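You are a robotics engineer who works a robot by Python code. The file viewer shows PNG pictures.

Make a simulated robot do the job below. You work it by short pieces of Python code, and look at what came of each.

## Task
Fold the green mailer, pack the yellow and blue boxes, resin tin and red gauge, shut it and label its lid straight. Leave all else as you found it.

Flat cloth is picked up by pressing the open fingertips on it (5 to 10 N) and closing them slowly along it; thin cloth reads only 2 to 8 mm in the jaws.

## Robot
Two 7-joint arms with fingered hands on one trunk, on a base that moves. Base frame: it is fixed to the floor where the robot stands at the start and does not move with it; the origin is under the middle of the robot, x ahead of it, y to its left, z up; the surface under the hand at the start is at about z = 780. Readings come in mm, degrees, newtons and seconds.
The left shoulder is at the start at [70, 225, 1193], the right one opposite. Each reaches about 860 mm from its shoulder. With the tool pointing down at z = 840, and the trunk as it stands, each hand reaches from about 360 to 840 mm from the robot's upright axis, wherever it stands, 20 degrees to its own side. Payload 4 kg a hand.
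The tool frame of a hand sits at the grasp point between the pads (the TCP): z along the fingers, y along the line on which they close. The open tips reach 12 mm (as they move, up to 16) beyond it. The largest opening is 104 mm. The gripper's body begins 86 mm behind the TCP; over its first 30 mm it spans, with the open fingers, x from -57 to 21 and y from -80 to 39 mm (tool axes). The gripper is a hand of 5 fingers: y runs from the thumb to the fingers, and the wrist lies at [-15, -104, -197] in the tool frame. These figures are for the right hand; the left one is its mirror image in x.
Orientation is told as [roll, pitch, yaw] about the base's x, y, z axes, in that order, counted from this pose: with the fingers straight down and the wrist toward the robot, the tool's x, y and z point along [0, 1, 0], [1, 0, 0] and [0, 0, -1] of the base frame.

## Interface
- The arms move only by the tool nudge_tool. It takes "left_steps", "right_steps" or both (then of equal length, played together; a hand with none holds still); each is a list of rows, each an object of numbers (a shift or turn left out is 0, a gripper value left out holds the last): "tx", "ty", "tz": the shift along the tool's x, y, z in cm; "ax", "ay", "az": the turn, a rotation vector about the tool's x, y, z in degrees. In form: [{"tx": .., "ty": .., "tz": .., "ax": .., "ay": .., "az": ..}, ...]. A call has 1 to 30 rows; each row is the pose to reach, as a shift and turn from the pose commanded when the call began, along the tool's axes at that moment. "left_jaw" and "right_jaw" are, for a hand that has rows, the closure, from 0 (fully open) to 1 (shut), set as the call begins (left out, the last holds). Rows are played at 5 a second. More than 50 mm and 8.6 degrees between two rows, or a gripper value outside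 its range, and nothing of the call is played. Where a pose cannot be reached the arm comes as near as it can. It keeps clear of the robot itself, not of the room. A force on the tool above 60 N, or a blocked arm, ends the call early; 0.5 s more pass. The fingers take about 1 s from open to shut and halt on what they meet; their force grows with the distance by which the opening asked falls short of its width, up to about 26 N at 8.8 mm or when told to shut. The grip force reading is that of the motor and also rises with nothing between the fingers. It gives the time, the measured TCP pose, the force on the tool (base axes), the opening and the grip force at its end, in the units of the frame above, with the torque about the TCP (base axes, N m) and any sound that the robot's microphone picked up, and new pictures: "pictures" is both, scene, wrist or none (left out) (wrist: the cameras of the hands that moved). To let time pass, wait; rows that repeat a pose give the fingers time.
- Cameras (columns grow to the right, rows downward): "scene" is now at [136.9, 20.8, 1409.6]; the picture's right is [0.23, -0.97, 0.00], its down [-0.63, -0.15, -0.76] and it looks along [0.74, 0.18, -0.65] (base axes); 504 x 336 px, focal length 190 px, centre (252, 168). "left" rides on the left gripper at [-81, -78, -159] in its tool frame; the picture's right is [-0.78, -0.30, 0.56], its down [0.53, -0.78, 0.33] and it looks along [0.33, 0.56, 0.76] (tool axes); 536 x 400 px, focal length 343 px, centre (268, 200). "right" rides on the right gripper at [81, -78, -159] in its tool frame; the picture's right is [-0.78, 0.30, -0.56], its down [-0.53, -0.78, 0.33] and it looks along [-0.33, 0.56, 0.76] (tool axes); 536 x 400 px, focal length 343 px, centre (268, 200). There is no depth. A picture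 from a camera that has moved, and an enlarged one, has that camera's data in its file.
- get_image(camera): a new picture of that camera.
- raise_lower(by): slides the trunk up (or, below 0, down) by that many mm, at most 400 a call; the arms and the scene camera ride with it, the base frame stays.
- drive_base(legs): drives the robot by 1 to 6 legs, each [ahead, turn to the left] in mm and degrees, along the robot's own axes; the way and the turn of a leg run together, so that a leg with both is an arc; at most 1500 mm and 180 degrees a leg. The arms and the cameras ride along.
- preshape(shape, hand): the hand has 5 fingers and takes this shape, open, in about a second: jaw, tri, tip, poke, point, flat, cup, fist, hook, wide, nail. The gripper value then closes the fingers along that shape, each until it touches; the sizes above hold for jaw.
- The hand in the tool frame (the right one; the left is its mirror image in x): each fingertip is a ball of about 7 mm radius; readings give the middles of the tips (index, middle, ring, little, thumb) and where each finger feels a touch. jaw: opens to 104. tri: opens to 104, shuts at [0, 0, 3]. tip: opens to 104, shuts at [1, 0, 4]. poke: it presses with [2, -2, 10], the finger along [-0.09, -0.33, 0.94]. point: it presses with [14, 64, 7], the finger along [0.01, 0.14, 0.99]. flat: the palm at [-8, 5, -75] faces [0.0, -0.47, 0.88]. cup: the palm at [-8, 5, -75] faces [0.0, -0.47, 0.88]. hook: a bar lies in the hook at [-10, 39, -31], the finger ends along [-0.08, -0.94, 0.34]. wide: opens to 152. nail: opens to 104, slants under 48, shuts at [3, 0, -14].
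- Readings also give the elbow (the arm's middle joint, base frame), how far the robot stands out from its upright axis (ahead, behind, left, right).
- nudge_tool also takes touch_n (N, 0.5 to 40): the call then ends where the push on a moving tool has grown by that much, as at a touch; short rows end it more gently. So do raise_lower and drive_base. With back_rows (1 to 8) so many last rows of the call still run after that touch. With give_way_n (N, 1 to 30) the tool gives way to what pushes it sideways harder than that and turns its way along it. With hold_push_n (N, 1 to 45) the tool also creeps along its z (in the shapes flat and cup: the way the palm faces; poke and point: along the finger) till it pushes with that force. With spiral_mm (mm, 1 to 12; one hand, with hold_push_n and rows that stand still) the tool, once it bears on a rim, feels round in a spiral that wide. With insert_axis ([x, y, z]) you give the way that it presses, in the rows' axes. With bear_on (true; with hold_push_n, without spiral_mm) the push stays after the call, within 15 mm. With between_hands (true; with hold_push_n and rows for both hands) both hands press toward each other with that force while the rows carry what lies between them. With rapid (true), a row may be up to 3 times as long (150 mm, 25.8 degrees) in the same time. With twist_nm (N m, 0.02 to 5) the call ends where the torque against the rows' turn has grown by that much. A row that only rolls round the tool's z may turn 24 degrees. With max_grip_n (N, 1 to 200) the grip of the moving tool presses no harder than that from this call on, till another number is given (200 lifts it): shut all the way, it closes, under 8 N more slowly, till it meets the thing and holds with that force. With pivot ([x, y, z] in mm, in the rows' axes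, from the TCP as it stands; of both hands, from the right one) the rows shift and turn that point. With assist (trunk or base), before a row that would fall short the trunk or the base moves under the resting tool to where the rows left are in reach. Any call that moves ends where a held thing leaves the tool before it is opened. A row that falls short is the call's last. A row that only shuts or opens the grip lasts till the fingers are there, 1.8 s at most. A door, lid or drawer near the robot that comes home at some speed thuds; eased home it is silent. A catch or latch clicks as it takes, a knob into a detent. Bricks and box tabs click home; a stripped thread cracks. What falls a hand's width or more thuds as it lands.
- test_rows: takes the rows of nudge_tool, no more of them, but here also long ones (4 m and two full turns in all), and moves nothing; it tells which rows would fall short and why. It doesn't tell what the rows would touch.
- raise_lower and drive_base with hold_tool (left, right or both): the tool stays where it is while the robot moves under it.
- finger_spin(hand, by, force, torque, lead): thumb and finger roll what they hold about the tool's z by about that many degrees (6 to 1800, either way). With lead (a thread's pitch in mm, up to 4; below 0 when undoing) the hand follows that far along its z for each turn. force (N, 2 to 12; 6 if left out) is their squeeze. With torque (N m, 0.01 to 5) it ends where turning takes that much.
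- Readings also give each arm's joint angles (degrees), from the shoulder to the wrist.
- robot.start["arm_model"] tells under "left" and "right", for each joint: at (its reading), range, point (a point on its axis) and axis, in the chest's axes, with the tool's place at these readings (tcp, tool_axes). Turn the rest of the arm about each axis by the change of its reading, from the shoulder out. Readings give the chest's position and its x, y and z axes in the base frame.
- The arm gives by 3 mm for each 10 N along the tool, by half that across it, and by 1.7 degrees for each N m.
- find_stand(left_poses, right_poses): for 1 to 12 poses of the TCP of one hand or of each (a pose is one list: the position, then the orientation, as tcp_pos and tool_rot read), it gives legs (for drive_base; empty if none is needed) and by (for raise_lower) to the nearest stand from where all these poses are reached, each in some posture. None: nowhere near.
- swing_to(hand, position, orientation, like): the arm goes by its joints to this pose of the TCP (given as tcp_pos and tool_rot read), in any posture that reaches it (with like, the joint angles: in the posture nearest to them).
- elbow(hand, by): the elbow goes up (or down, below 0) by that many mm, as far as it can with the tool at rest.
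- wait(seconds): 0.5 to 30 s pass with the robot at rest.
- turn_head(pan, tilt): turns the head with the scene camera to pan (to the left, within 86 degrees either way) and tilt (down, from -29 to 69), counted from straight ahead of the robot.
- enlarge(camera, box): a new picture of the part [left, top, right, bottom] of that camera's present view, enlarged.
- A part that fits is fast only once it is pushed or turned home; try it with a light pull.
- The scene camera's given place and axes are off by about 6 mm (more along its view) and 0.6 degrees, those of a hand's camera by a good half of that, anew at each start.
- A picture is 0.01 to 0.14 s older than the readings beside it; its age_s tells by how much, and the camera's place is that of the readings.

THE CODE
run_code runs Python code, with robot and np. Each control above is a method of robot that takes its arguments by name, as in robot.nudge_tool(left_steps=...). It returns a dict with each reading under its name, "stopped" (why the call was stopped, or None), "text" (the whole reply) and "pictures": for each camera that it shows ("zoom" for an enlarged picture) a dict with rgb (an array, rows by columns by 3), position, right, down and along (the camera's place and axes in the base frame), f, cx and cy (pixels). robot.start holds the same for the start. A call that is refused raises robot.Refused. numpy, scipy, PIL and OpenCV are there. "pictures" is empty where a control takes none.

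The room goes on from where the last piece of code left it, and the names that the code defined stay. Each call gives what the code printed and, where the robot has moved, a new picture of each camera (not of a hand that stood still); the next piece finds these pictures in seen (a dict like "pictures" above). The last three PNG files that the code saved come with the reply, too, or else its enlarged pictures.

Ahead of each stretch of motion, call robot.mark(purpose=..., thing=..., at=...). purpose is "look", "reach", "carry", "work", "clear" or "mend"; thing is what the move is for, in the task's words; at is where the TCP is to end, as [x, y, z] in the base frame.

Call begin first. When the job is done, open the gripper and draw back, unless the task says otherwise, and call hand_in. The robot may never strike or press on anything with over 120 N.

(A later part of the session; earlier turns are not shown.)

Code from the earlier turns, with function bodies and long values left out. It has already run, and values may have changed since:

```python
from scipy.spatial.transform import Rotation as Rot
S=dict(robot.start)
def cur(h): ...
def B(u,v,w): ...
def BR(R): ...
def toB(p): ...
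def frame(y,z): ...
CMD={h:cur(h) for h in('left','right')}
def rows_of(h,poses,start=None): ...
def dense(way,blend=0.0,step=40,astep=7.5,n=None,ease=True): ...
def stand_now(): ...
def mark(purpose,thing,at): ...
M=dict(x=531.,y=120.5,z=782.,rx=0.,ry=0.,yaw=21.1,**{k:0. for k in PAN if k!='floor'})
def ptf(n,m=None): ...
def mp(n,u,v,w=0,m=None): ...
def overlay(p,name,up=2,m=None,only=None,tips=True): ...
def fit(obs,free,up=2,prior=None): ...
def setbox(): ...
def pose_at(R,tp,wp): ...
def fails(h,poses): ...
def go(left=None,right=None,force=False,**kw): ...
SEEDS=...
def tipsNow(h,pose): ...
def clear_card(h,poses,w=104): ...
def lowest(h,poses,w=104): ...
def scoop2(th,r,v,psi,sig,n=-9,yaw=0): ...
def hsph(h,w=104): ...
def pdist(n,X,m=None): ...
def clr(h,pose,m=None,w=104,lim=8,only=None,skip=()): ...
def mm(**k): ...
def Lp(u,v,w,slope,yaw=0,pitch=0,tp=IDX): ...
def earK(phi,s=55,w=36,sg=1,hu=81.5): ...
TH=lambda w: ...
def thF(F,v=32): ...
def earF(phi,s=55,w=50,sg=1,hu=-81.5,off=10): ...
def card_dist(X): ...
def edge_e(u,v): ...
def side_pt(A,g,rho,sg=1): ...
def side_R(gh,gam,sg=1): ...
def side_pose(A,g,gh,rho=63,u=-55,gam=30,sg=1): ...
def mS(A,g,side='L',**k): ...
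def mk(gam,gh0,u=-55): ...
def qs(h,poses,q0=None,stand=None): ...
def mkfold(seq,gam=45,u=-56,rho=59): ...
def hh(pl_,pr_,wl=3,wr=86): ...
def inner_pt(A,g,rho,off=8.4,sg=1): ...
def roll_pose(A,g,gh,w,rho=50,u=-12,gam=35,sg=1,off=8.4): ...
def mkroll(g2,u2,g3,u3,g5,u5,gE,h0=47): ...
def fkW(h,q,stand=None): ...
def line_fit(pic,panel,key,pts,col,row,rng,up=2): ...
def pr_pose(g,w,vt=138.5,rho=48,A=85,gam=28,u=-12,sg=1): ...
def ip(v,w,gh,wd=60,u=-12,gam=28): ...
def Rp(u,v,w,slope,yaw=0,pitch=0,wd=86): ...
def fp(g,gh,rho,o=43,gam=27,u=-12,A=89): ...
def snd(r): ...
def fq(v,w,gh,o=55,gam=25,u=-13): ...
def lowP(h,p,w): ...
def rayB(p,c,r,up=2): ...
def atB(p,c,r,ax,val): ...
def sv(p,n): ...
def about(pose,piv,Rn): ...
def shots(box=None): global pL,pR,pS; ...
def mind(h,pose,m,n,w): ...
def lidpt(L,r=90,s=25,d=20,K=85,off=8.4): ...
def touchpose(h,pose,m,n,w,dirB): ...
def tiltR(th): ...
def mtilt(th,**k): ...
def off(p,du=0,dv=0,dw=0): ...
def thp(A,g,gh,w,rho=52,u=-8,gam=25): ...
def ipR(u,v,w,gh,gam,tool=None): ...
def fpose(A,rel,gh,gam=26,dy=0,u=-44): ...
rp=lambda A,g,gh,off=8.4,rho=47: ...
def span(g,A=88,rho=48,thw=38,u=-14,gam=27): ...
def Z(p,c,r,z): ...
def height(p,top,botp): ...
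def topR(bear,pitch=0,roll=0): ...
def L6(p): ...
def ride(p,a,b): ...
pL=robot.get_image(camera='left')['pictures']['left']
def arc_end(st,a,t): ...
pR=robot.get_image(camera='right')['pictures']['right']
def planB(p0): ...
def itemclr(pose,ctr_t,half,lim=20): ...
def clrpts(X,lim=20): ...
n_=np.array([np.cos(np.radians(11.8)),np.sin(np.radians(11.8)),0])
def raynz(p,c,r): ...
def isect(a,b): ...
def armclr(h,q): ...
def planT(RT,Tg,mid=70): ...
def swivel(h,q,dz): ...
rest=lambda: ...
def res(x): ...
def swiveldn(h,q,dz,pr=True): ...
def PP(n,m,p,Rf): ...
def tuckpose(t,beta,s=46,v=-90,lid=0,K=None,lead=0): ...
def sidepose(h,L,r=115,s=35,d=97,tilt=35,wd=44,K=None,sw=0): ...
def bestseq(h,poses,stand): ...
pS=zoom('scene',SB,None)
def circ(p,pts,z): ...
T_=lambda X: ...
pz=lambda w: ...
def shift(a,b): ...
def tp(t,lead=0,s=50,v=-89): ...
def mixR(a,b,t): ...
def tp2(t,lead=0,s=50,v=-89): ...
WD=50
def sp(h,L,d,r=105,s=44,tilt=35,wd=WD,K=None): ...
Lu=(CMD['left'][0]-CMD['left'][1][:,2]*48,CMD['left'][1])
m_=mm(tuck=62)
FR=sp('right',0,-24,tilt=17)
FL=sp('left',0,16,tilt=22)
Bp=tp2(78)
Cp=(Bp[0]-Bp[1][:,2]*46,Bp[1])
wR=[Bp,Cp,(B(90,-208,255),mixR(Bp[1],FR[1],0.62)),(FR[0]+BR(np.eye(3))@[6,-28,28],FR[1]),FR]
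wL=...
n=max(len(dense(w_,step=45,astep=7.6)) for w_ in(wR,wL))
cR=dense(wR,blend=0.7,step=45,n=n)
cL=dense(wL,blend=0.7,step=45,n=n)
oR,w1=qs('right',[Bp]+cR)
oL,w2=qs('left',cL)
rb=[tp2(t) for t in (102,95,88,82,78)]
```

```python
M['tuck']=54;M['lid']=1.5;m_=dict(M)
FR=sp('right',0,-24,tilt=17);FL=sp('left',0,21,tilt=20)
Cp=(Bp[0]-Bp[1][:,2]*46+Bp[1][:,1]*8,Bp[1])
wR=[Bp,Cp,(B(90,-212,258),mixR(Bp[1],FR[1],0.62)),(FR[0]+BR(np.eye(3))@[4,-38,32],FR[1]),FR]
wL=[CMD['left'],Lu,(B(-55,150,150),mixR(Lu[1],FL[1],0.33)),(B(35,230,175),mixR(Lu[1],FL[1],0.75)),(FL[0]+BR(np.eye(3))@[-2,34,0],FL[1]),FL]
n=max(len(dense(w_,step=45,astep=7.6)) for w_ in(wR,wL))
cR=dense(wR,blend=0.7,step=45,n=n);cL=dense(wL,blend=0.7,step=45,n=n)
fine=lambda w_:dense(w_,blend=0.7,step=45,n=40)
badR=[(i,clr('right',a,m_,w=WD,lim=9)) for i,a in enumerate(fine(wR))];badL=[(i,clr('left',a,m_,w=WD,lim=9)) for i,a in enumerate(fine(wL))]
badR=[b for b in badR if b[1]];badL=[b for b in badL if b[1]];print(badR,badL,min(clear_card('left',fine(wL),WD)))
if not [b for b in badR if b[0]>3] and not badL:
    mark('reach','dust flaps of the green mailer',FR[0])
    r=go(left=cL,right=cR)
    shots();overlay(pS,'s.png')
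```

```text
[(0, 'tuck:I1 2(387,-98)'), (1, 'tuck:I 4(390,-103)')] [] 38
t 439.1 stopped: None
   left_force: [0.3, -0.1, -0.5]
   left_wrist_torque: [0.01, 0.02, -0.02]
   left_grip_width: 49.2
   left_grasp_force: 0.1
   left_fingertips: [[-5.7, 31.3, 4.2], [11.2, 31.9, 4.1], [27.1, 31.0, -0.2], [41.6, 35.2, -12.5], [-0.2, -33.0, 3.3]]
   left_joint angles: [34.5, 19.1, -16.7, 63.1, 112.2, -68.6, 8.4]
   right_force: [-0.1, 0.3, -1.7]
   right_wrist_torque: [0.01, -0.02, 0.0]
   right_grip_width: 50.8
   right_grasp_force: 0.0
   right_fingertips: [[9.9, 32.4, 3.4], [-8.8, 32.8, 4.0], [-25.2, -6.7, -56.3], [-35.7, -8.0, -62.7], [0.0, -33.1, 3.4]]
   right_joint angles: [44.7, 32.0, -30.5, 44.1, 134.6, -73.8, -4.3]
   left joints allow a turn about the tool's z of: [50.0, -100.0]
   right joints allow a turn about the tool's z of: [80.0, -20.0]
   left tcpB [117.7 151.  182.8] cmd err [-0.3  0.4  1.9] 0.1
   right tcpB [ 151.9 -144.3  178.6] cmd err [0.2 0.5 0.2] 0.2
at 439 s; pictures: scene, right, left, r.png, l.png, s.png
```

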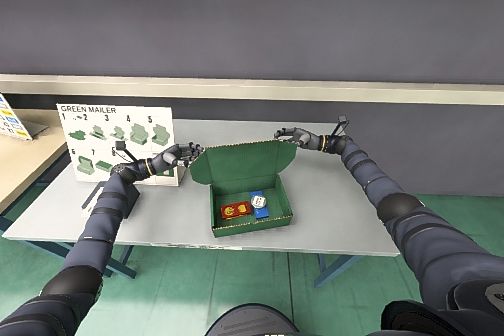

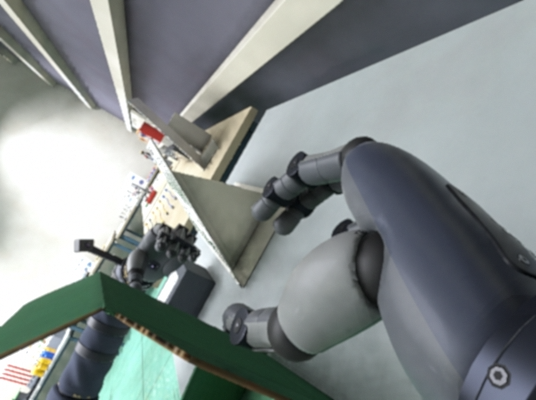

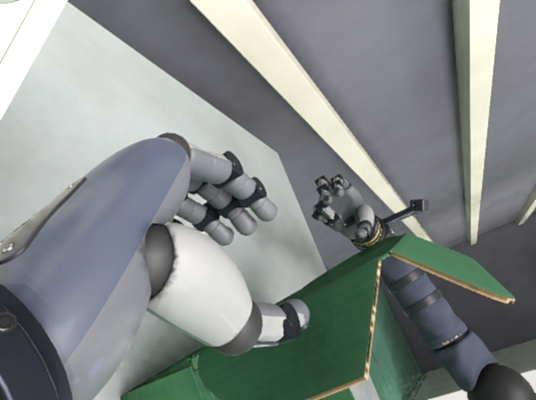

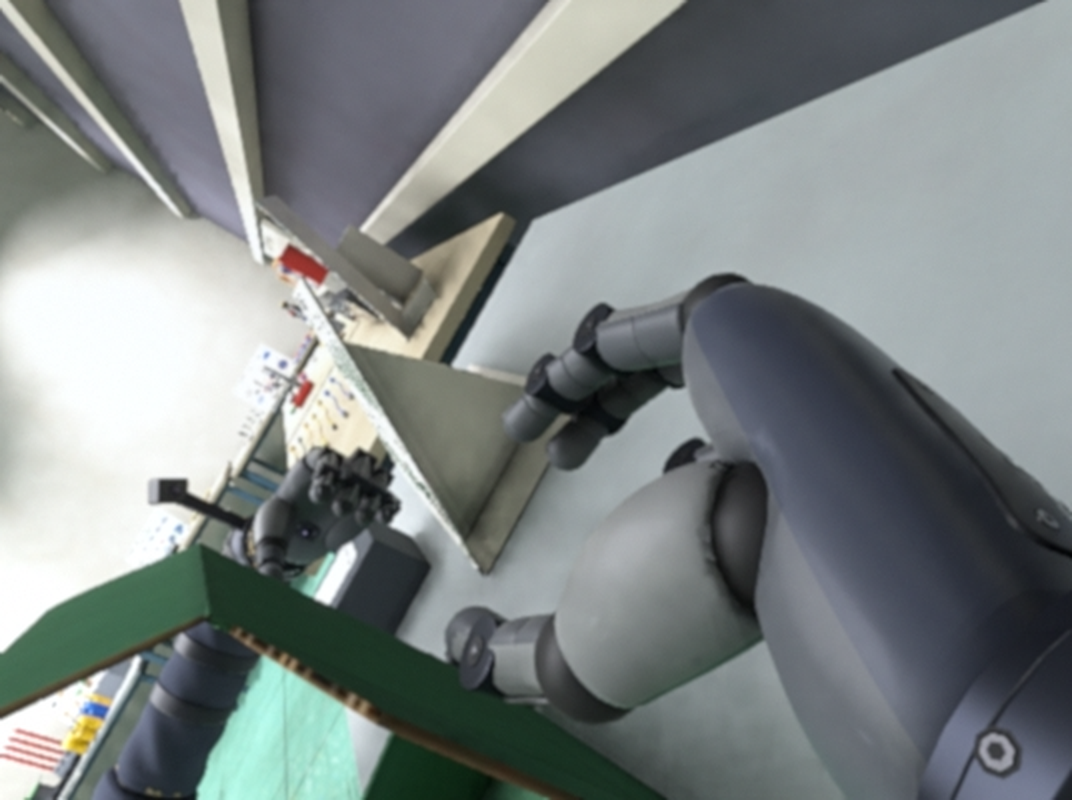

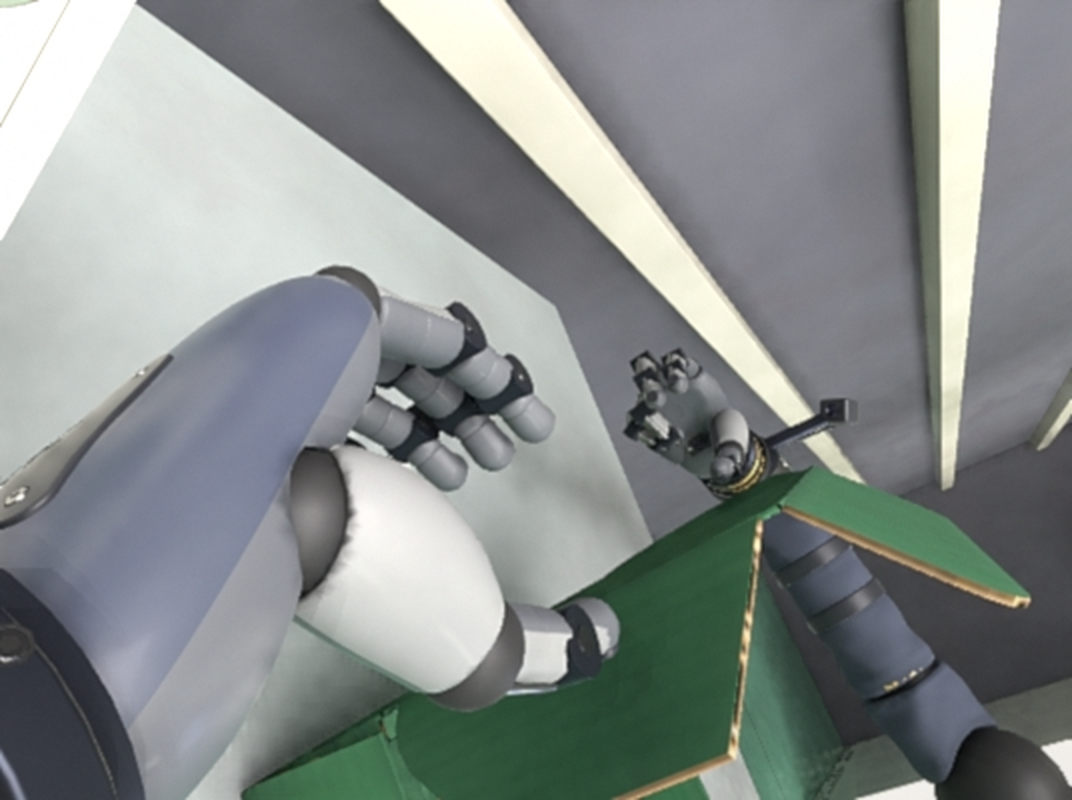

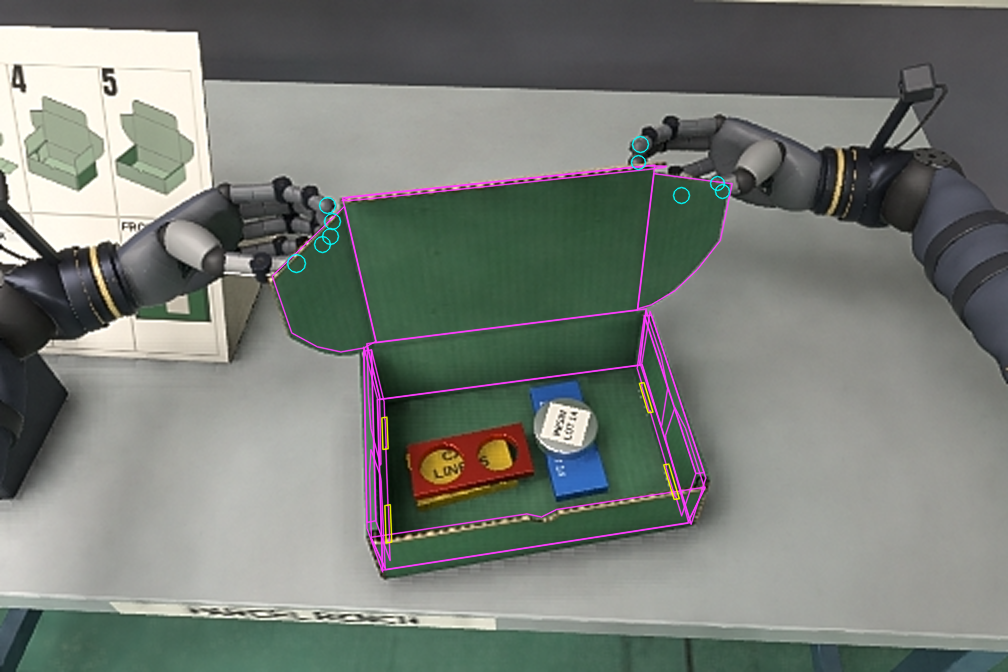

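```python
def sweep(f): 
    return sp('left',0,21+f*81,tilt=20+15*f),sp('right',0,-24+f*126,tilt=17+18*f)
fs=np.linspace(0,1,13)[1:];SW=[sweep(f) for f in fs]
mark('work','dust flaps of the green mailer',SW[-1][1][0])
r=go(left=[a for a,b in SW[:7]],right=[b for a,b in SW[:7]])
shots();overlay(pS,'s.png',m=mm(dL=21+fs[6]*81,dR=-24+fs[6]*126,lid=0))
```

```text
t 441.0 stopped: None
   left_force: [-0.5, 0.3, 0.4]
   left_wrist_torque: [-0.03, 0.01, 0.02]
   left_grip_width: 49.2
   left_grasp_force: 0.0
   left_fingertips: [[-5.7, 31.3, 4.2], [11.2, 31.9, 4.1], [27.1, 31.0, -0.2], [41.6, 35.2, -12.5], [-0.2, -33.0, 3.3]]
   left_joint angles: [34.9, 17.9, -19.1, 63.8, 113.1, -74.4, 8.7]
   right_force: [1.7, 1.1, 0.9]
   right_wrist_torque: [0.0, 0.07, 0.04]
   right_grip_width: 50.2
   right_grasp_force: 0.0
   right_fingertips: [[9.9, 32.4, 3.4], [-8.8, 32.8, 4.0], [-25.2, -6.7, -56.3], [-35.7, -8.0, -62.7], [0.0, -33.1, 3.4]]
   right_touch: [-, -, -, -, [4.0, -36.3, 12.9]]
   right_joint angles: [41.5, 35.6, -33.1, 51.8, 137.6, -80.4, -3.1]
   left joints allow a turn about the tool's z of: [50.0, -110.0]
   right joints allow a turn about the tool's z of: [100.0, -40.0]
   left tcpB [ 85.8 125.9 184.3] cmd err [-0.5 -0.3  1.1] 0.5
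   right tcpB [  95.2 -137.   182.3] cmd err [-1.2  0.6 -0.2] 0.2
at 441 s; pictures: scene, right, left, r.png, l.png, s.png
```

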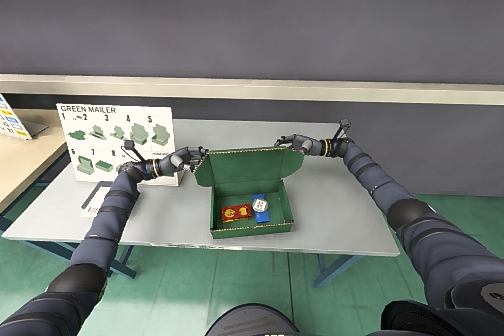

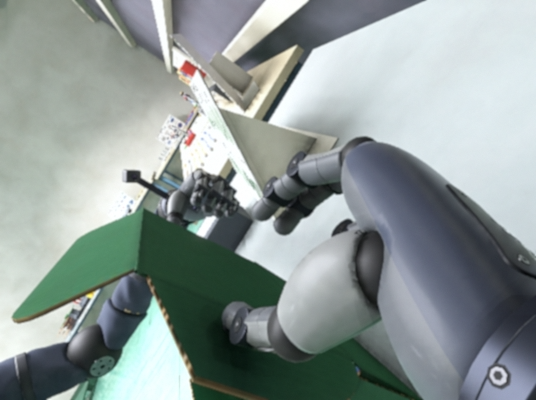

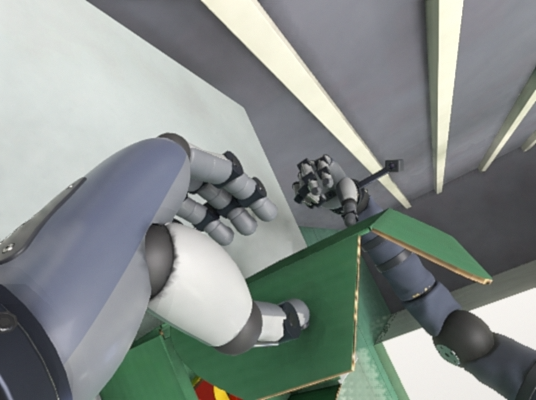

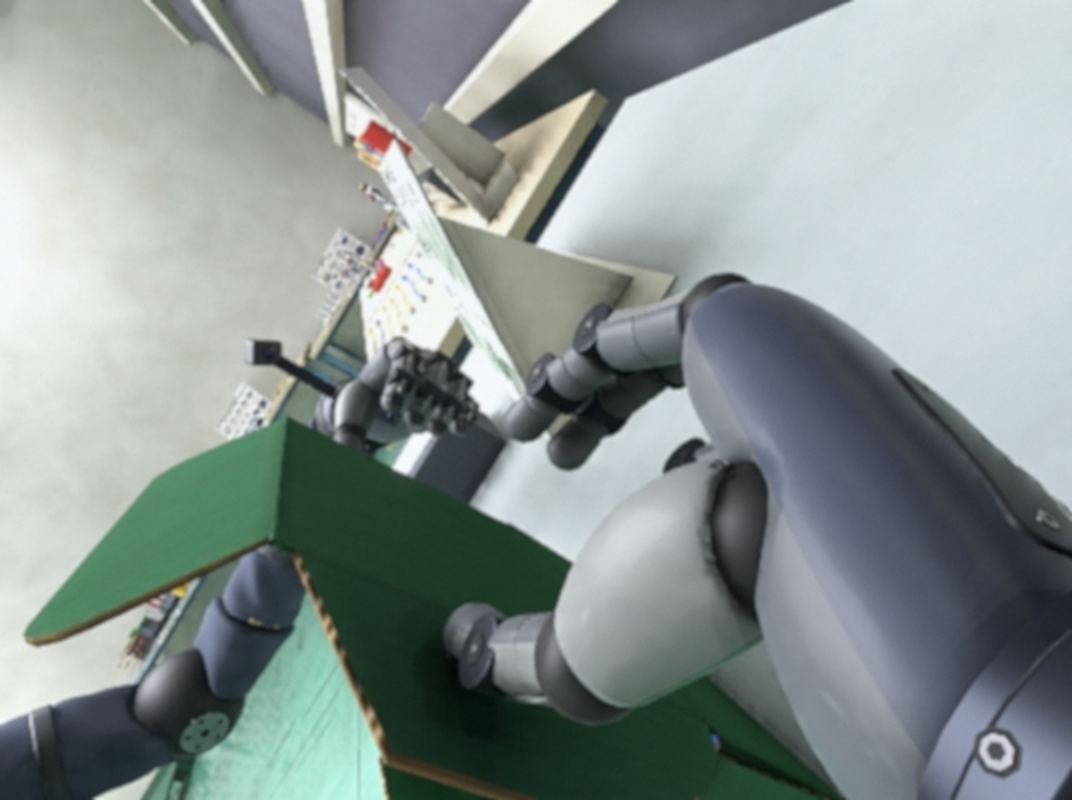

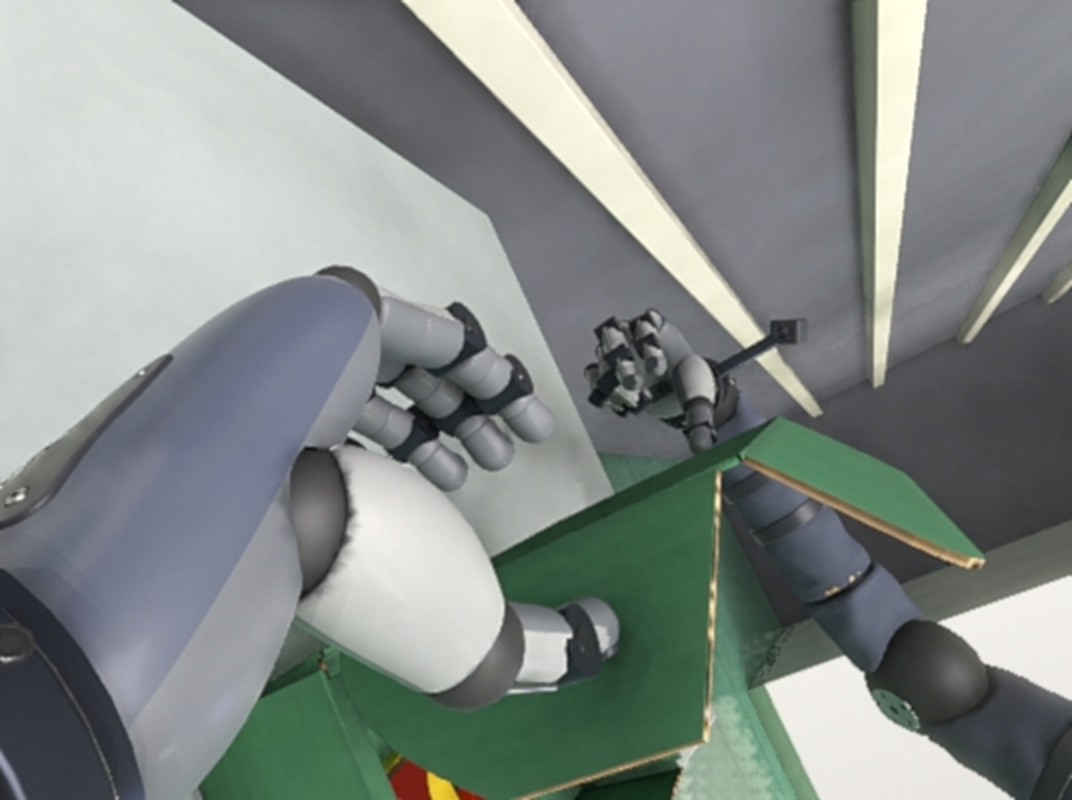

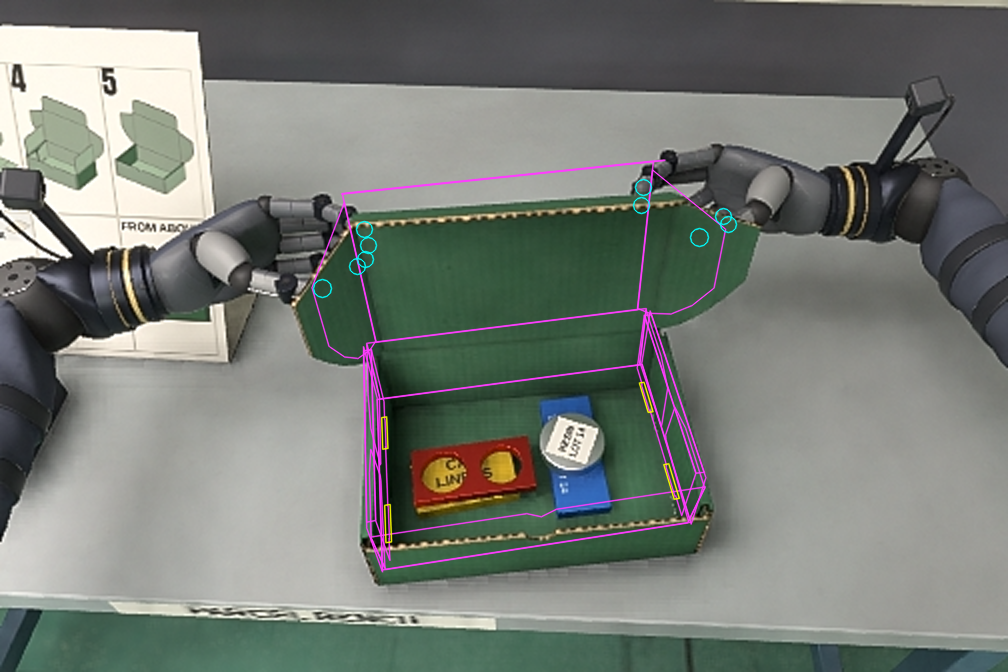

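```python
fit([(pS,'F',(-158.5,123.5,0),362,548),(pS,'F',(-158.5,-123.5,0),713,511),(pS,'floor',(-81.5,123.5,-1.4),378,585),(pS,'floor',(-81.5,-123.5,-1.4),699,551),
     (pS,'dL',(287.5,183,0),294,304),(pS,'dR',(287.5,-183,0),758,224),(pS,'K',(158.5,-123.5,0),667,330),(pS,'K',(158.5,123.5,0),368,363),
     (pR,'dR',(287.5,-183,0),386,762),(pR,'lid',(318,-115.5,0),275,541),(pR,'lid',(318,115.5,-1.4),287,418),(pR,'dR',(310,-115.5,0),298,558),
     (pL,'dL',(287.5,183,0),707,742),(pL,'dL',(310,115.5,0),719,473),(pL,'lid',(318,-115.5,-1.4),778,418),(pL,'K',(158.5,123.5,0),322,657),(pR,'K',(158.5,-123.5,0),716,742)],['x','y','yaw','K','lid','dL','dR','F'],prior={'K':0.2,'F':0.3})
setbox()
overlay(pS,'s.png');overlay(pR,'r.png');overlay(pL,'l.png')
for h,n in(('left','dL'),('right','dR')):
    R_,t_=ptf(n);P,R=cur(h);print(h,((P+R@np.array(S[h+'_fingertips'][4])-t_)@R_).round(1),tipsNow(h,cur(h)).round()[[0,1,4]])
print('corner to edge',[round(mp('floor',-81.5,v)@n_-423) for v in(123,-123)])
```

```text
{'x': 519.9, 'y': 134.7, 'yaw': 20.8, 'K': 87.3, 'lid': 1.9, 'dL': 50.8, 'dR': 7.8, 'F': 86.7} res mm [3.5 2.9 4.  5.2 1.7 1.6 5.2 9.4 1.3 0.8 0.9 1.2 3.7 1.7 2.5 6.1 3.2]
left [267.1 150.7  -8.6] [[124. 116. 188.]
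 [123. 116. 171.]
 [ 66. 144. 187.]]
right [ 265.1 -142.    -6.9] [[ 147. -109.  190.]
 [ 146. -108.  172.]
 [  91. -143.  185.]]
corner to edge [14, 52]
at 441 s; pictures: s.png, r.png, l.png
```

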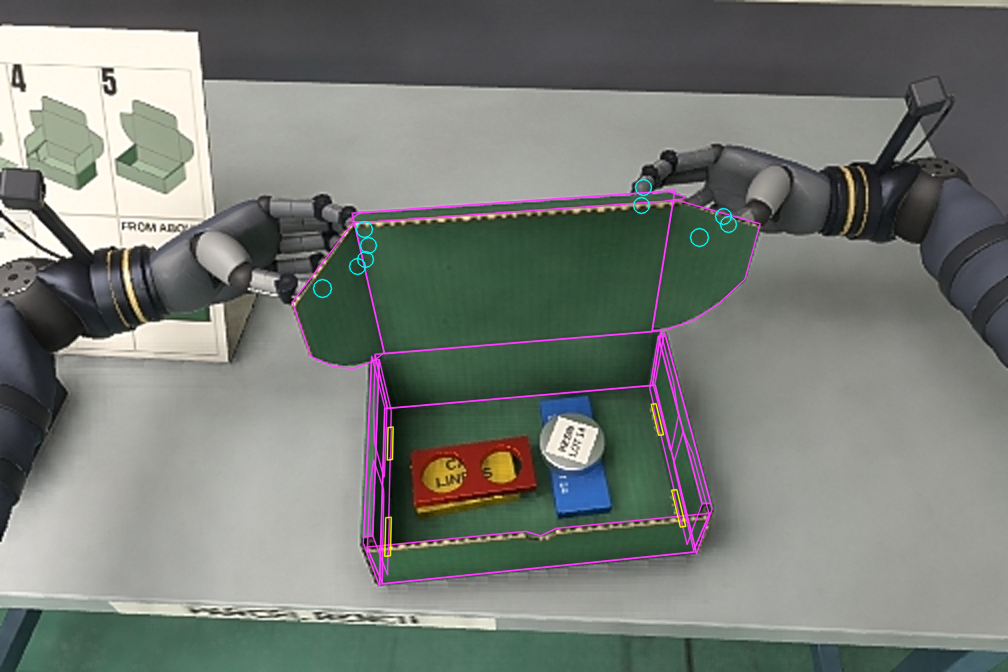

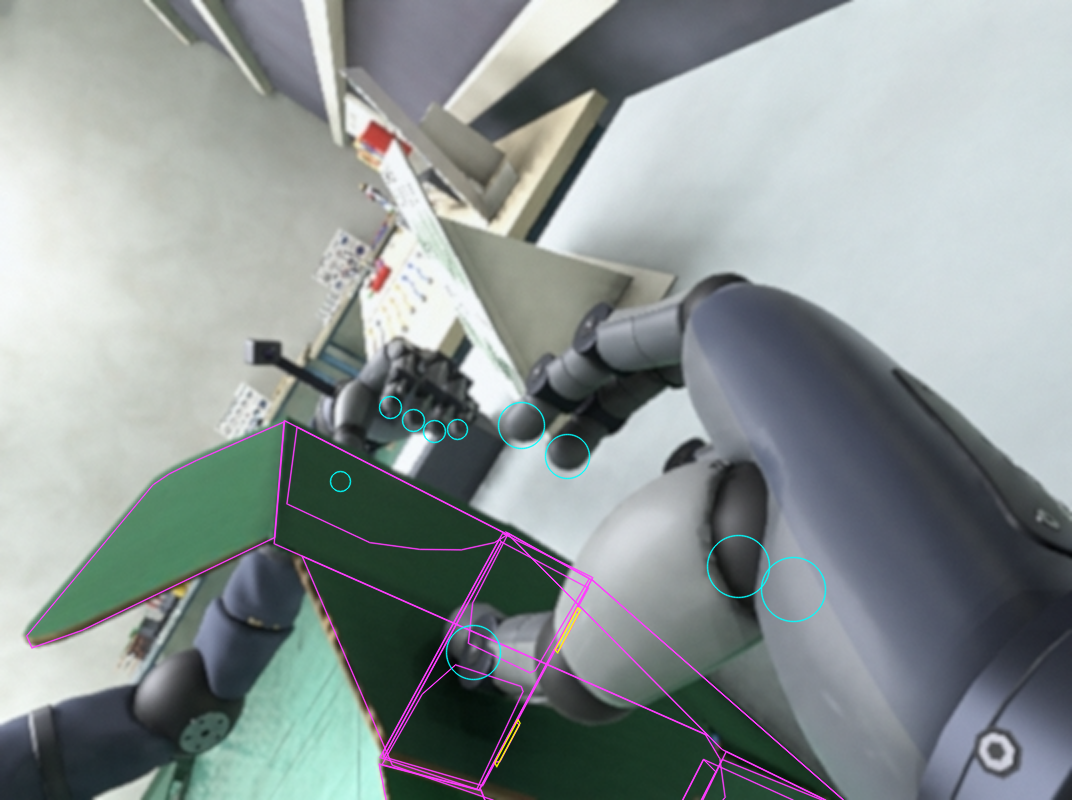

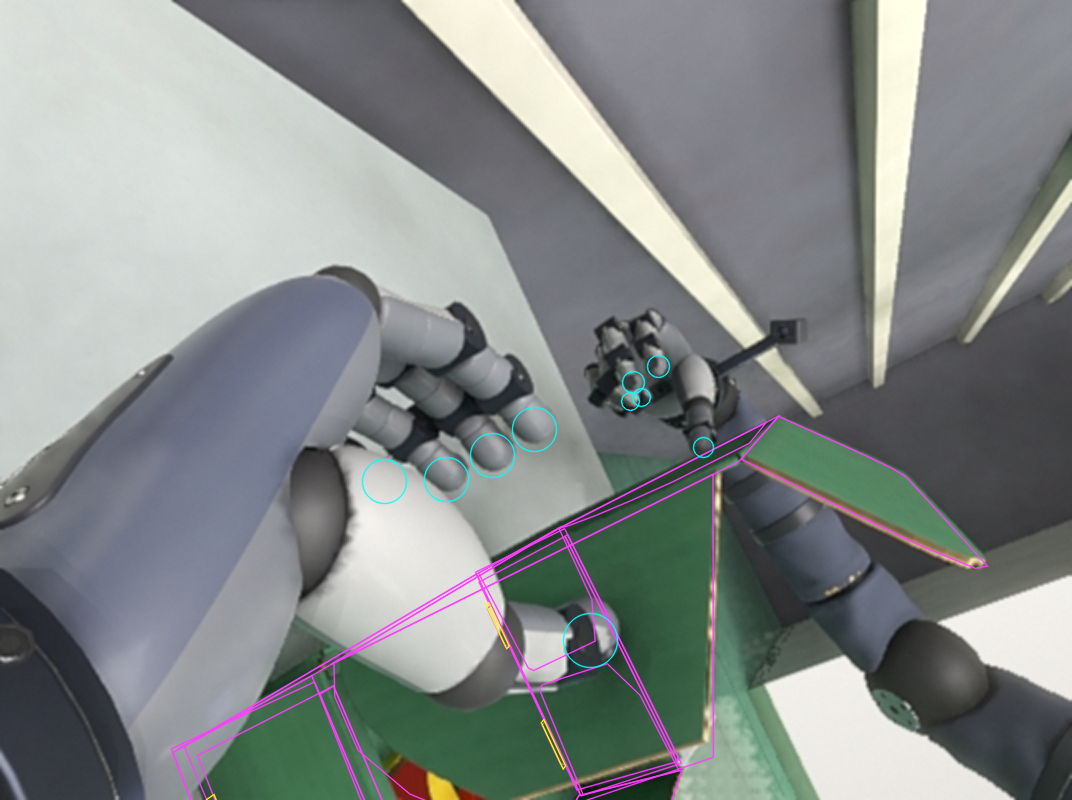

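```python
GAM=58
def fp(d,L=None,lead=0,r=108,s=49,K=None,dz=0):
    m=mm(dR=d,lid=M['lid'] if L is None else L,K=K or M['K']);g=np.radians(GAM)
    R=PP('dR',dict(m,dR=d+lead),[0,0,0],frame([0,0,-1],[-np.sin(g),np.cos(g),0]))[1]
    return mp('dR',158.5+r,-115.5-s,0,m)+[0,0,dz],R
Pp=fp(3);Ppre=(Pp[0]-Pp[1][:,2]*50,Pp[1])
m0=mm(dR=3);c0=CMD['right']
Rm=mixR(c0[1],Pp[1],0.65)
W1=pose_at(Rm,TH(WD),mp('dR',158.5+148,-115.5-76,-14,m0))
wR=[c0,W1,Ppre,Pp]
cR=dense(wR,blend=0.45,step=30,astep=7.5)
oR,w1=qs('right',cR)
for a in dense(wR,blend=0.45,step=30,n=22): print(toB(a[0]).round(),clr('right',a,m0,w=WD,lim=12))
print(len(cR),oR[-1].round(),w1,fails('right',cR))
L0=M['lid'];K0=M['K']
tR=[fp(d) for d in np.linspace(3,99,14)[1:]]
o2,w2=qs('right',tR,oR[-1])
for d,a,q in zip(np.linspace(3,99,14)[1:],tR,o2): print(round(d),toB(a[0]).round(),q.round(),clr('right',a,mm(dR=d),w=3,lim=14,skip=('dR',)))
Ls=np.linspace(L0,45,7)[1:];dsc=[fp(99,L) for L in Ls];dsl=[sp('left',L,102,r=108,s=42) for L in Ls]
o3,w3=qs('right',dsc,o2[-1]);o4,w4=qs('left',dsl)
for L,a,b,q,ql in zip(Ls,dsc,dsl,o3,o4): print(round(180-K0-L),toB(a[0]).round(),q.round(),clr('right',a,mm(dR=99,dL=102,lid=L),w=3,lim=14,skip=('dR',)),'|',ql.round(),clr('left',b,mm(dR=99,dL=102,lid=L),w=WD,lim=10),hh(b,a,WD,3))
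print(w2,w3,w4)
```

```text
[ 122. -132.  184.] dR:T -1(267,-145)
[ 123. -137.  188.] dR:T -0(271,-149)
[ 124. -142.  191.] dR:T 0(274,-154)
[ 124. -147.  195.] dR:T 1(278,-158)
[ 125. -153.  199.] dR:T 1(282,-162)
[ 126. -158.  202.] dR:T 2(286,-166)
[ 126. -163.  206.] dR:T 2(289,-170)
[ 127. -168.  209.] dR:T 3(293,-174)
[ 128. -173.  213.] dR:T 6(296,-179)
[ 129. -179.  216.] dR:T 9(299,-183)
[ 129. -184.  220.] 
[ 128. -188.  223.] 
[ 123. -189.  224.] 
[ 115. -190.  225.] 
[ 108. -190.  226.] 
[ 100. -190.  227.] 
[  93. -191.  228.] 
[  87. -189.  226.] 
[  84. -184.  218.] 
[  85. -176.  205.] 
[  85. -168.  192.] 
[  85. -164.  186.] 
12 [ 47.  69. -51. 115.  64. -48.  63.] 0.0701149167631682 None
10 [  79. -164.  186.] [ 45.  70. -51. 120.  54. -52.  78.] 
18 [  72. -162.  186.] [ 44.  69. -51. 125.  45. -58.  90.] 
25 [  67. -160.  186.] [ 44.  67. -51. 128.  38. -66. 100.] 
33 [  61. -157.  186.] [ 43.  64. -51. 131.  32. -76. 109.] 
40 [  56. -153.  187.] [ 44.  60. -52. 133.  28. -86. 116.] 
47 [  51. -149.  187.] [ 45.  55. -54. 134.  24. -96. 122.] 
55 [  47. -144.  187.] [  46.   49.  -55.  133.   20. -106.  127.] 
62 [  44. -138.  187.] [  73.   50.  -85.  132.   32. -108.  151.] 
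69 [  42. -133.  187.] [  91.   43. -105.  130.   44. -107.  170.] 
77 [  40. -127.  187.] [  90.   43. -102.  127.   48. -107.  170.] 
84 [  39. -120.  187.] [  91.   41. -101.  123.   53. -107.  170.] 
92 [  38. -114.  187.] [  92.   39. -101.  117.   59. -107.  170.] 
99 [  39. -108.  187.] [  96.   35. -103.  110.   68. -107.  170.] tuck:T3 13(402,-51)
84 [  26. -108.  180.] [  78.   46.  -88.  123.   45. -107.  170.] tuck:T3 13(402,-51) | [ 35.  15. -21.  65. 113. -80.  -1.] lid:M 0(255,76) dL:T 0(266,157) I-T3 149
76 [  13. -108.  172.] [  43.   48.  -68.  133.    8. -107.  170.] tuck:T3 13(402,-51) | [ 33.  15. -20.  69. 113. -80.  -7.] lid:M 0(255,76) dL:T 0(266,157) I-T3 149
69 [   2. -108.  162.] [ -4. -21. -26. 124. -77. -92. 115.] tuck:T3 13(402,-51) | [ 30.  16. -19.  72. 112. -80. -13.] lid:M 0(255,76) dL:T 0(266,157) I-T3 149
62 [  -8. -108.  151.] [-10. -16. -29. 124. -78. -87. 126.] tuck:T3 13(402,-51) | [ 28.  16. -18.  75. 112. -80. -20.] lid:M 0(255,76) dL:T 0(266,157) I-T3 149
55 [ -16. -108.  139.] [-14. -12. -31. 123. -81. -83. 139.] tuck:T3 13(402,-51) | [ 26.  16. -17.  77. 111. -80. -27.] lid:M 0(255,76) dL:T 0(266,157) I-T3 149
48 [ -23. -108.  126.] [-17.  -8. -33. 119. -84. -80. 152.] F:L1 6(-174,-121) tuck:T3 13(402,-51) eFR:L1 8(-172,-137) oR:L1 6(-80,-219) sR:L1 3(-65,-215) iR:L1 3(-65,-198) | [ 24.  16. -17.  79. 111. -80. -34.] lid:M 0(255,76) dL:T 0(266,157) I-T3 149
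37.691319884667536 46.764163867015064 0.22841142803176945
at 441 s; pictures: scene
```

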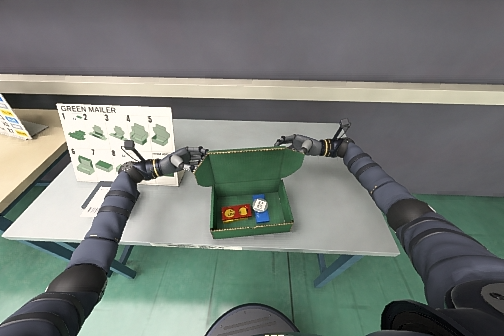

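```python
st=stand_now()
SEEDS0=list(SEEDS)
SEEDS=SEEDS0+[[20,40,-30,110,-100,70,-30],[60,50,-70,120,-130,80,0],[0,20,-20,110,-70,-80,110],[10,10,-30,100,60,70,-30],[0,10,-20,110,-20,60,60],[30,60,-60,120,120,60,-40]]
for GAM in (0,15,30,45,58):
    ps=[fp(d) for d in np.linspace(3,99,13)]+[fp(99,L) for L in np.linspace(L0,42,6)[1:]]
    b=bestseq('right',ps,st);print('gam',GAM)
    seen_=[]
    for sc,o in b[:4]:
        if any(np.abs(o[9]-s_).max()<25 for s_ in seen_):continue
        seen_.append(o[9]);print('  ',round(sc),o[0].round(),o[6].round(),o[12].round(),o[-1].round(),np.abs(np.diff(o,axis=0)).max().round())
    o,w=qs('right',dense([CMD['right'],ps[0]])+ps);print('  from here',round(w,1),o[-18].round(),o[-12].round(),o[-6].round(),o[-1].round())
```

```text
gam 0
   12 [  5.  52. -16.  96. 148. -31.  -7.] [-16.  31. -15. 128. 133.  34. -21.] [ -6. -11. -28. 110.  83.  75. -21.] [ -3.  -2. -34.  80.  62.  97.  39.] 13.0
   3 [  8.  57. -23.  96. 160. -29. -16.] [-19.  16.  -6. 128. 148.  24. -46.] [-10. -19. -22. 110.  76.  65. -19.] [ -5.  -6. -28.  80.  56.  92.  42.] 19.0
   2 [ 39.  70. -70.  96.  32.  31. 124.] [ 11.  59. -54. 128. 127.  62.   9.] [ 17.  15. -56. 110. 108. 111. -18.] [  9.  10. -56.  80.  80. 113.  33.] 31.0
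   -585 [ 11.  61. -31.  96.  -8.  28. 155.] [-19.  17.  -6. 128. -33. -25. 135.] [ -11.  -21.  -21.  110. -105.  -63.  162.] [  -6.    6.  -43.  111. -101.  -90.  166.] 38.0
  from here 0.1 [  4.  50. -14.  96. 143. -33.  -4.] [-14.  35. -18. 128. 131.  38. -16.] [ -4.  -8. -31. 110.  86.  79. -21.] [ -1.  -0. -37.  80.  64.  99.  38.]
gam 15
   3 [ 21.  70. -41. 102. 156. -19. -11.] [ -8.  41. -20. 134. 155.  53. -40.] [ -6. -20. -25. 116.  90.  74. -42.] [-10.  -3. -32.  93.  66.  85.  24.] 34.0
   3 [ 12.  64. -27. 102. 136. -23.   4.] [ 12.  60. -48. 134. 151.  64. -15.] [ 15.  10. -49. 116. 114. 112. -35.] [  7.  14. -59.  93.  89. 111.  19.] 16.0
   -393 [ 62.  75. -92. 102.  27.  19. 125.] [-15.  12.  -2. 134.  -8. -44.  99.] [ -7. -21. -24. 116. -91. -72. 138.] [-16.  -6. -31. 116. -99. -72. 165.] 43.0
  from here 0.1 [ 10.  62. -24. 102. 131. -24.   8.] [ 23.  64. -60. 134. 150.  67.  -9.] [ 13.   8. -47. 116. 112. 109. -36.] [  6.  13. -57.  93.  88. 109.  19.]
gam 30
   -146 [  8.  41.   3. 108.  79. -56.  36.] [ -6.   4.   0. 138.  -5. -67.  79.] [  2. -18. -26. 118. -78. -91. 119.] [ -8.   4. -42. 111. -92. -91. 170.] 15.0
   -234 [  18.    5.   29.  108. -124.   93. -160.] [ 106.   53. -129.  137. -157.   81.   -0.] [ 104.    9. -132.  118. -115.  112.   54.] [  97.  -12. -144.  113. -105.  113.  102.] 153.0
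  from here 28.5 [ 27.  72. -41. 108. 105. -21.  34.] [  7.  49. -30. 138.  -8. -73. 132.] [  12.   -2.  -37.  118.  -67. -109.  125.] [ -3.   7. -47. 115. -86. -99. 159.]
gam 45
   6 [ 15.  29.   8. 112.  58. -78.  35.] [  5.   7.  -5. 137.  -9. -90.  75.] [  14.  -15.  -26.  117.  -70. -109.  105.] [ -9.   3. -41. 115. -85. -90. 165.] 14.0
  from here 11.7 [ 39.  72. -48. 112.  77. -33.  57.] [ 31.  55. -46. 137.   9. -90. 130.] [  14.  -15.  -26.  117.  -69. -110.  105.] [ -9.   3. -41. 115. -85. -90. 165.]
gam 58
   2 [ 105.   71. -120.  115. -115.   30. -103.] [  95.   56. -110.  134. -145.   87.  -29.] [ 100.   23. -113.  113. -107.  112.   21.] [  96.   -4. -144.  121. -116.  113.   86.] 19.0
   -70 [  23.   11.   15.  115.   35. -100.   21.] [  13.   -4.   -4.  134.  -21. -102.   57.] [  17.  -20.  -20.  115.  -70. -111.   93.] [-12.  -3. -36. 121. -79. -88. 148.] 14.0
  from here 47.4 [ 46.  69. -51. 115.  64. -48.  63.] [  45.   52.  -54.  134.   22. -102.  124.] [  65.   43.  -72.  120.   39. -112.  157.] [-14.  -6. -34. 121. -81. -84. 147.]
at 441 s; pictures: none, as the robot has not moved
```

```python
GAM=6
Pp=fp(3,r=106,s=50);Ppre=(Pp[0]-Pp[1][:,2]*36,Pp[1])
Rm=mixR(c0[1],Pp[1],0.55)
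W1=pose_at(Rm,TH(WD),mp('dR',158.5+107,-115.5-86,-13,m0))
wR=[c0,W1,Ppre,Pp]
cR=dense(wR,blend=0.35,step=26,astep=7.5)
for a in dense(wR,blend=0.35,step=26,n=14): print(toB(a[0]).round(),clr('right',a,m0,w=WD,lim=12))
oR,w1=qs('right',cR);print(len(cR),oR[-1].round(),w1,fails('right',cR))
ds=np.linspace(3,99,14)[1:];tR=[fp(d,r=106,s=50) for d in ds]
o2,w2=qs('right',tR,oR[-1])
for d,a,q in zip(ds,tR,o2): print(round(d),toB(a[0]).round(),q.round(),clr('right',a,mm(dR=d),w=3,lim=14,skip=('dR',)))
print(fails('right',cR+tR))
def dscR(L,pitch):
    p=fp(99,L,r=106,s=50)[0];return p,Rot.from_rotvec(BR(np.eye(3))[:,1]*np.radians(pitch)).as_matrix()@tR[-1][1]
Ls=np.linspace(L0,44,7)[1:];dsc=[dscR(L,(L-L0)*0.25) for L in Ls];dsl=[sp('left',L,102,r=108,s=42) for L in Ls]
o3,w3=qs('right',dsc,o2[-1])
for L,a,b,q in zip(Ls,dsc,dsl,o3): print(round(180-K0-L),toB(a[0]).round(),a[1][2,2].round(2),q.round(),clr('right',a,mm(dR=99,dL=102,lid=L),w=3,lim=14,skip=('dR',)),hh(b,a,WD,3))
print(w2,w3,robot.test_rows(right_steps=rows_of('right',cR+tR+dsc))['text'][:700])
```

```text
[ 122. -135.  183.] dR:T -0(265,-148)
[ 123. -147.  183.] dR:T 0(265,-159)
[ 124. -159.  183.] dR:T 1(265,-169)
[ 125. -172.  183.] dR:T 2(265,-179)
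[ 126. -184.  183.] dR:T 5(265,-190)
[ 126. -194.  183.] dR:T 11(265,-198)
[ 119. -198.  184.] dR:T 10(266,-201)
[ 109. -199.  185.] dR:T 10(266,-200)
[  98. -200.  186.] 
[  89. -200.  187.] 
[  84. -195.  187.] 
[  84. -184.  186.] 
[  84. -171.  185.] 
[  85. -165.  184.] 
8 [  6.  56. -17.  98. 141. -29.  -1.] 0.2290883732105247 None
10 [  78. -165.  184.] [ -1.  57. -15. 105. 140. -17.  -1.] 
18 [  72. -163.  184.] [ -6.  58. -15. 112. 139.  -5.  -0.] 
25 [  66. -161.  184.] [ -8.  59. -17. 118. 139.   9.  -0.] 
33 [  60. -158.  184.] [ -9.  59. -21. 123. 139.  22.  -2.] 
40 [  55. -154.  185.] [ -8.  56. -25. 127. 140.  34.  -7.] 
47 [  51. -149.  185.] [ -7.  51. -28. 130. 139.  45. -12.] 
55 [  47. -144.  185.] [ -6.  44. -30. 131. 136.  55. -17.] 
62 [  43. -139.  185.] [ -5.  37. -33. 131. 131.  64. -21.] 
69 [  41. -133.  185.] [ -4.  29. -36. 130. 125.  71. -24.] 
77 [  39. -127.  185.] [ -2.  22. -38. 127. 118.  78. -27.] 
84 [  38. -121.  185.] [ -0.  15. -40. 123. 111.  84. -28.] 
92 [  37. -114.  185.] [  2.   9. -41. 118. 105.  90. -28.] 
99 [  38. -108.  185.] [  5.   3. -41. 112.  99.  95. -28.] 
None
84 [  25. -108.  178.] -0.15 [  3.   3. -42. 114.  99.  96. -29.]  T-P2 152
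77 [  13. -108.  170.] -0.18 [  1.   3. -42. 115.  99.  97. -30.]  T-P2 151
70 [   3. -108.  161.] -0.21 [ -1.   3. -43. 116.  99.  98. -30.]  T-P2 151
63 [  -7. -108.  150.] -0.24 [ -2.   4. -43. 116.  99.  98. -30.]  I-T3 150
56 [ -15. -108.  138.] -0.27 [ -4.   4. -44. 116.  99.  99. -30.]  I-T3 147
49 [ -21. -108.  125.] -0.3 [ -5.   4. -44. 116. 100.  99. -30.] F:L1 10(-178,-122) eFR:L1 9(-170,-152) oR:L1 7(-65,-218) sR:L 3(-50,-217) iR:L 3(-50,-200) I-T3 143
0.06859801516799889 0.23255368091197645 every row is in reach
right fingertips at the last pose, as now bent (base frame): [[552.0, -2.0, 913.0], [547.0, -5.0, 896.0], [478.0, 21.0, 898.0], [469.0, 20.0, 889.0], [535.0, 60.0, 903.0]]
at 441 s; pictures: scene
```

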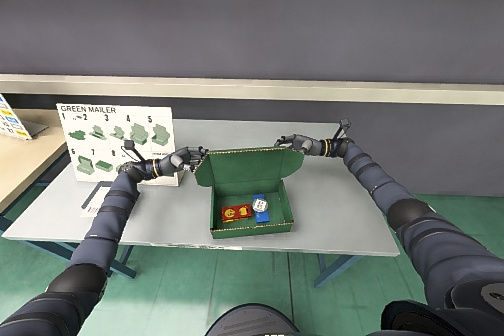

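```python
W1=pose_at(Rm,TH(WD),mp('dR',158.5+107,-115.5-88,-18,m0))
W0=(c0[0]+BR(np.eye(3))@[8,-14,0],mixR(c0[1],Rm,0.2))
Ppre=(Pp[0]-Pp[1][:,2]*38,Pp[1])
cR=dense([c0,W0,W1,Ppre,Pp],blend=0.3,step=24,astep=7.5)
print([clr('right',a,m0,w=WD,lim=8) for a in cR])
mark('reach','right dust flap of the green mailer',Pp[0])
r=go(right=cR)
shots();overlay(pS,'s.png',m=m0);overlay(pR,'r.png',m=m0,only=['dR','lid','tuck','K'])
```

```text
['dR:T 4(265,-151)', 'dR:T 8(265,-170)', '', '', '', '', '', '']
t 443.3 stopped: None
   right_force: [-0.2, 0.0, 1.0]
   right_wrist_torque: [0.03, 0.03, -0.01]
   right_grip_width: 50.7
   right_grasp_force: 0.2
   right_fingertips: [[9.9, 32.4, 3.4], [-8.9, 31.3, 4.5], [-25.2, -6.7, -56.3], [-35.7, -8.0, -62.7], [0.0, -33.1, 3.4]]
   right_joint angles: [4.9, 52.6, -14.6, 97.5, 134.9, -31.2, 2.3]
   right joints allow a turn about the tool's z of: [170.0, -110.0]
   right tcpB [  85.5 -165.9  182.9] cmd err [ 0.7 -0.5 -1.1] 0.3
at 443 s; pictures: scene, right, l.png, s.png, r.png
```

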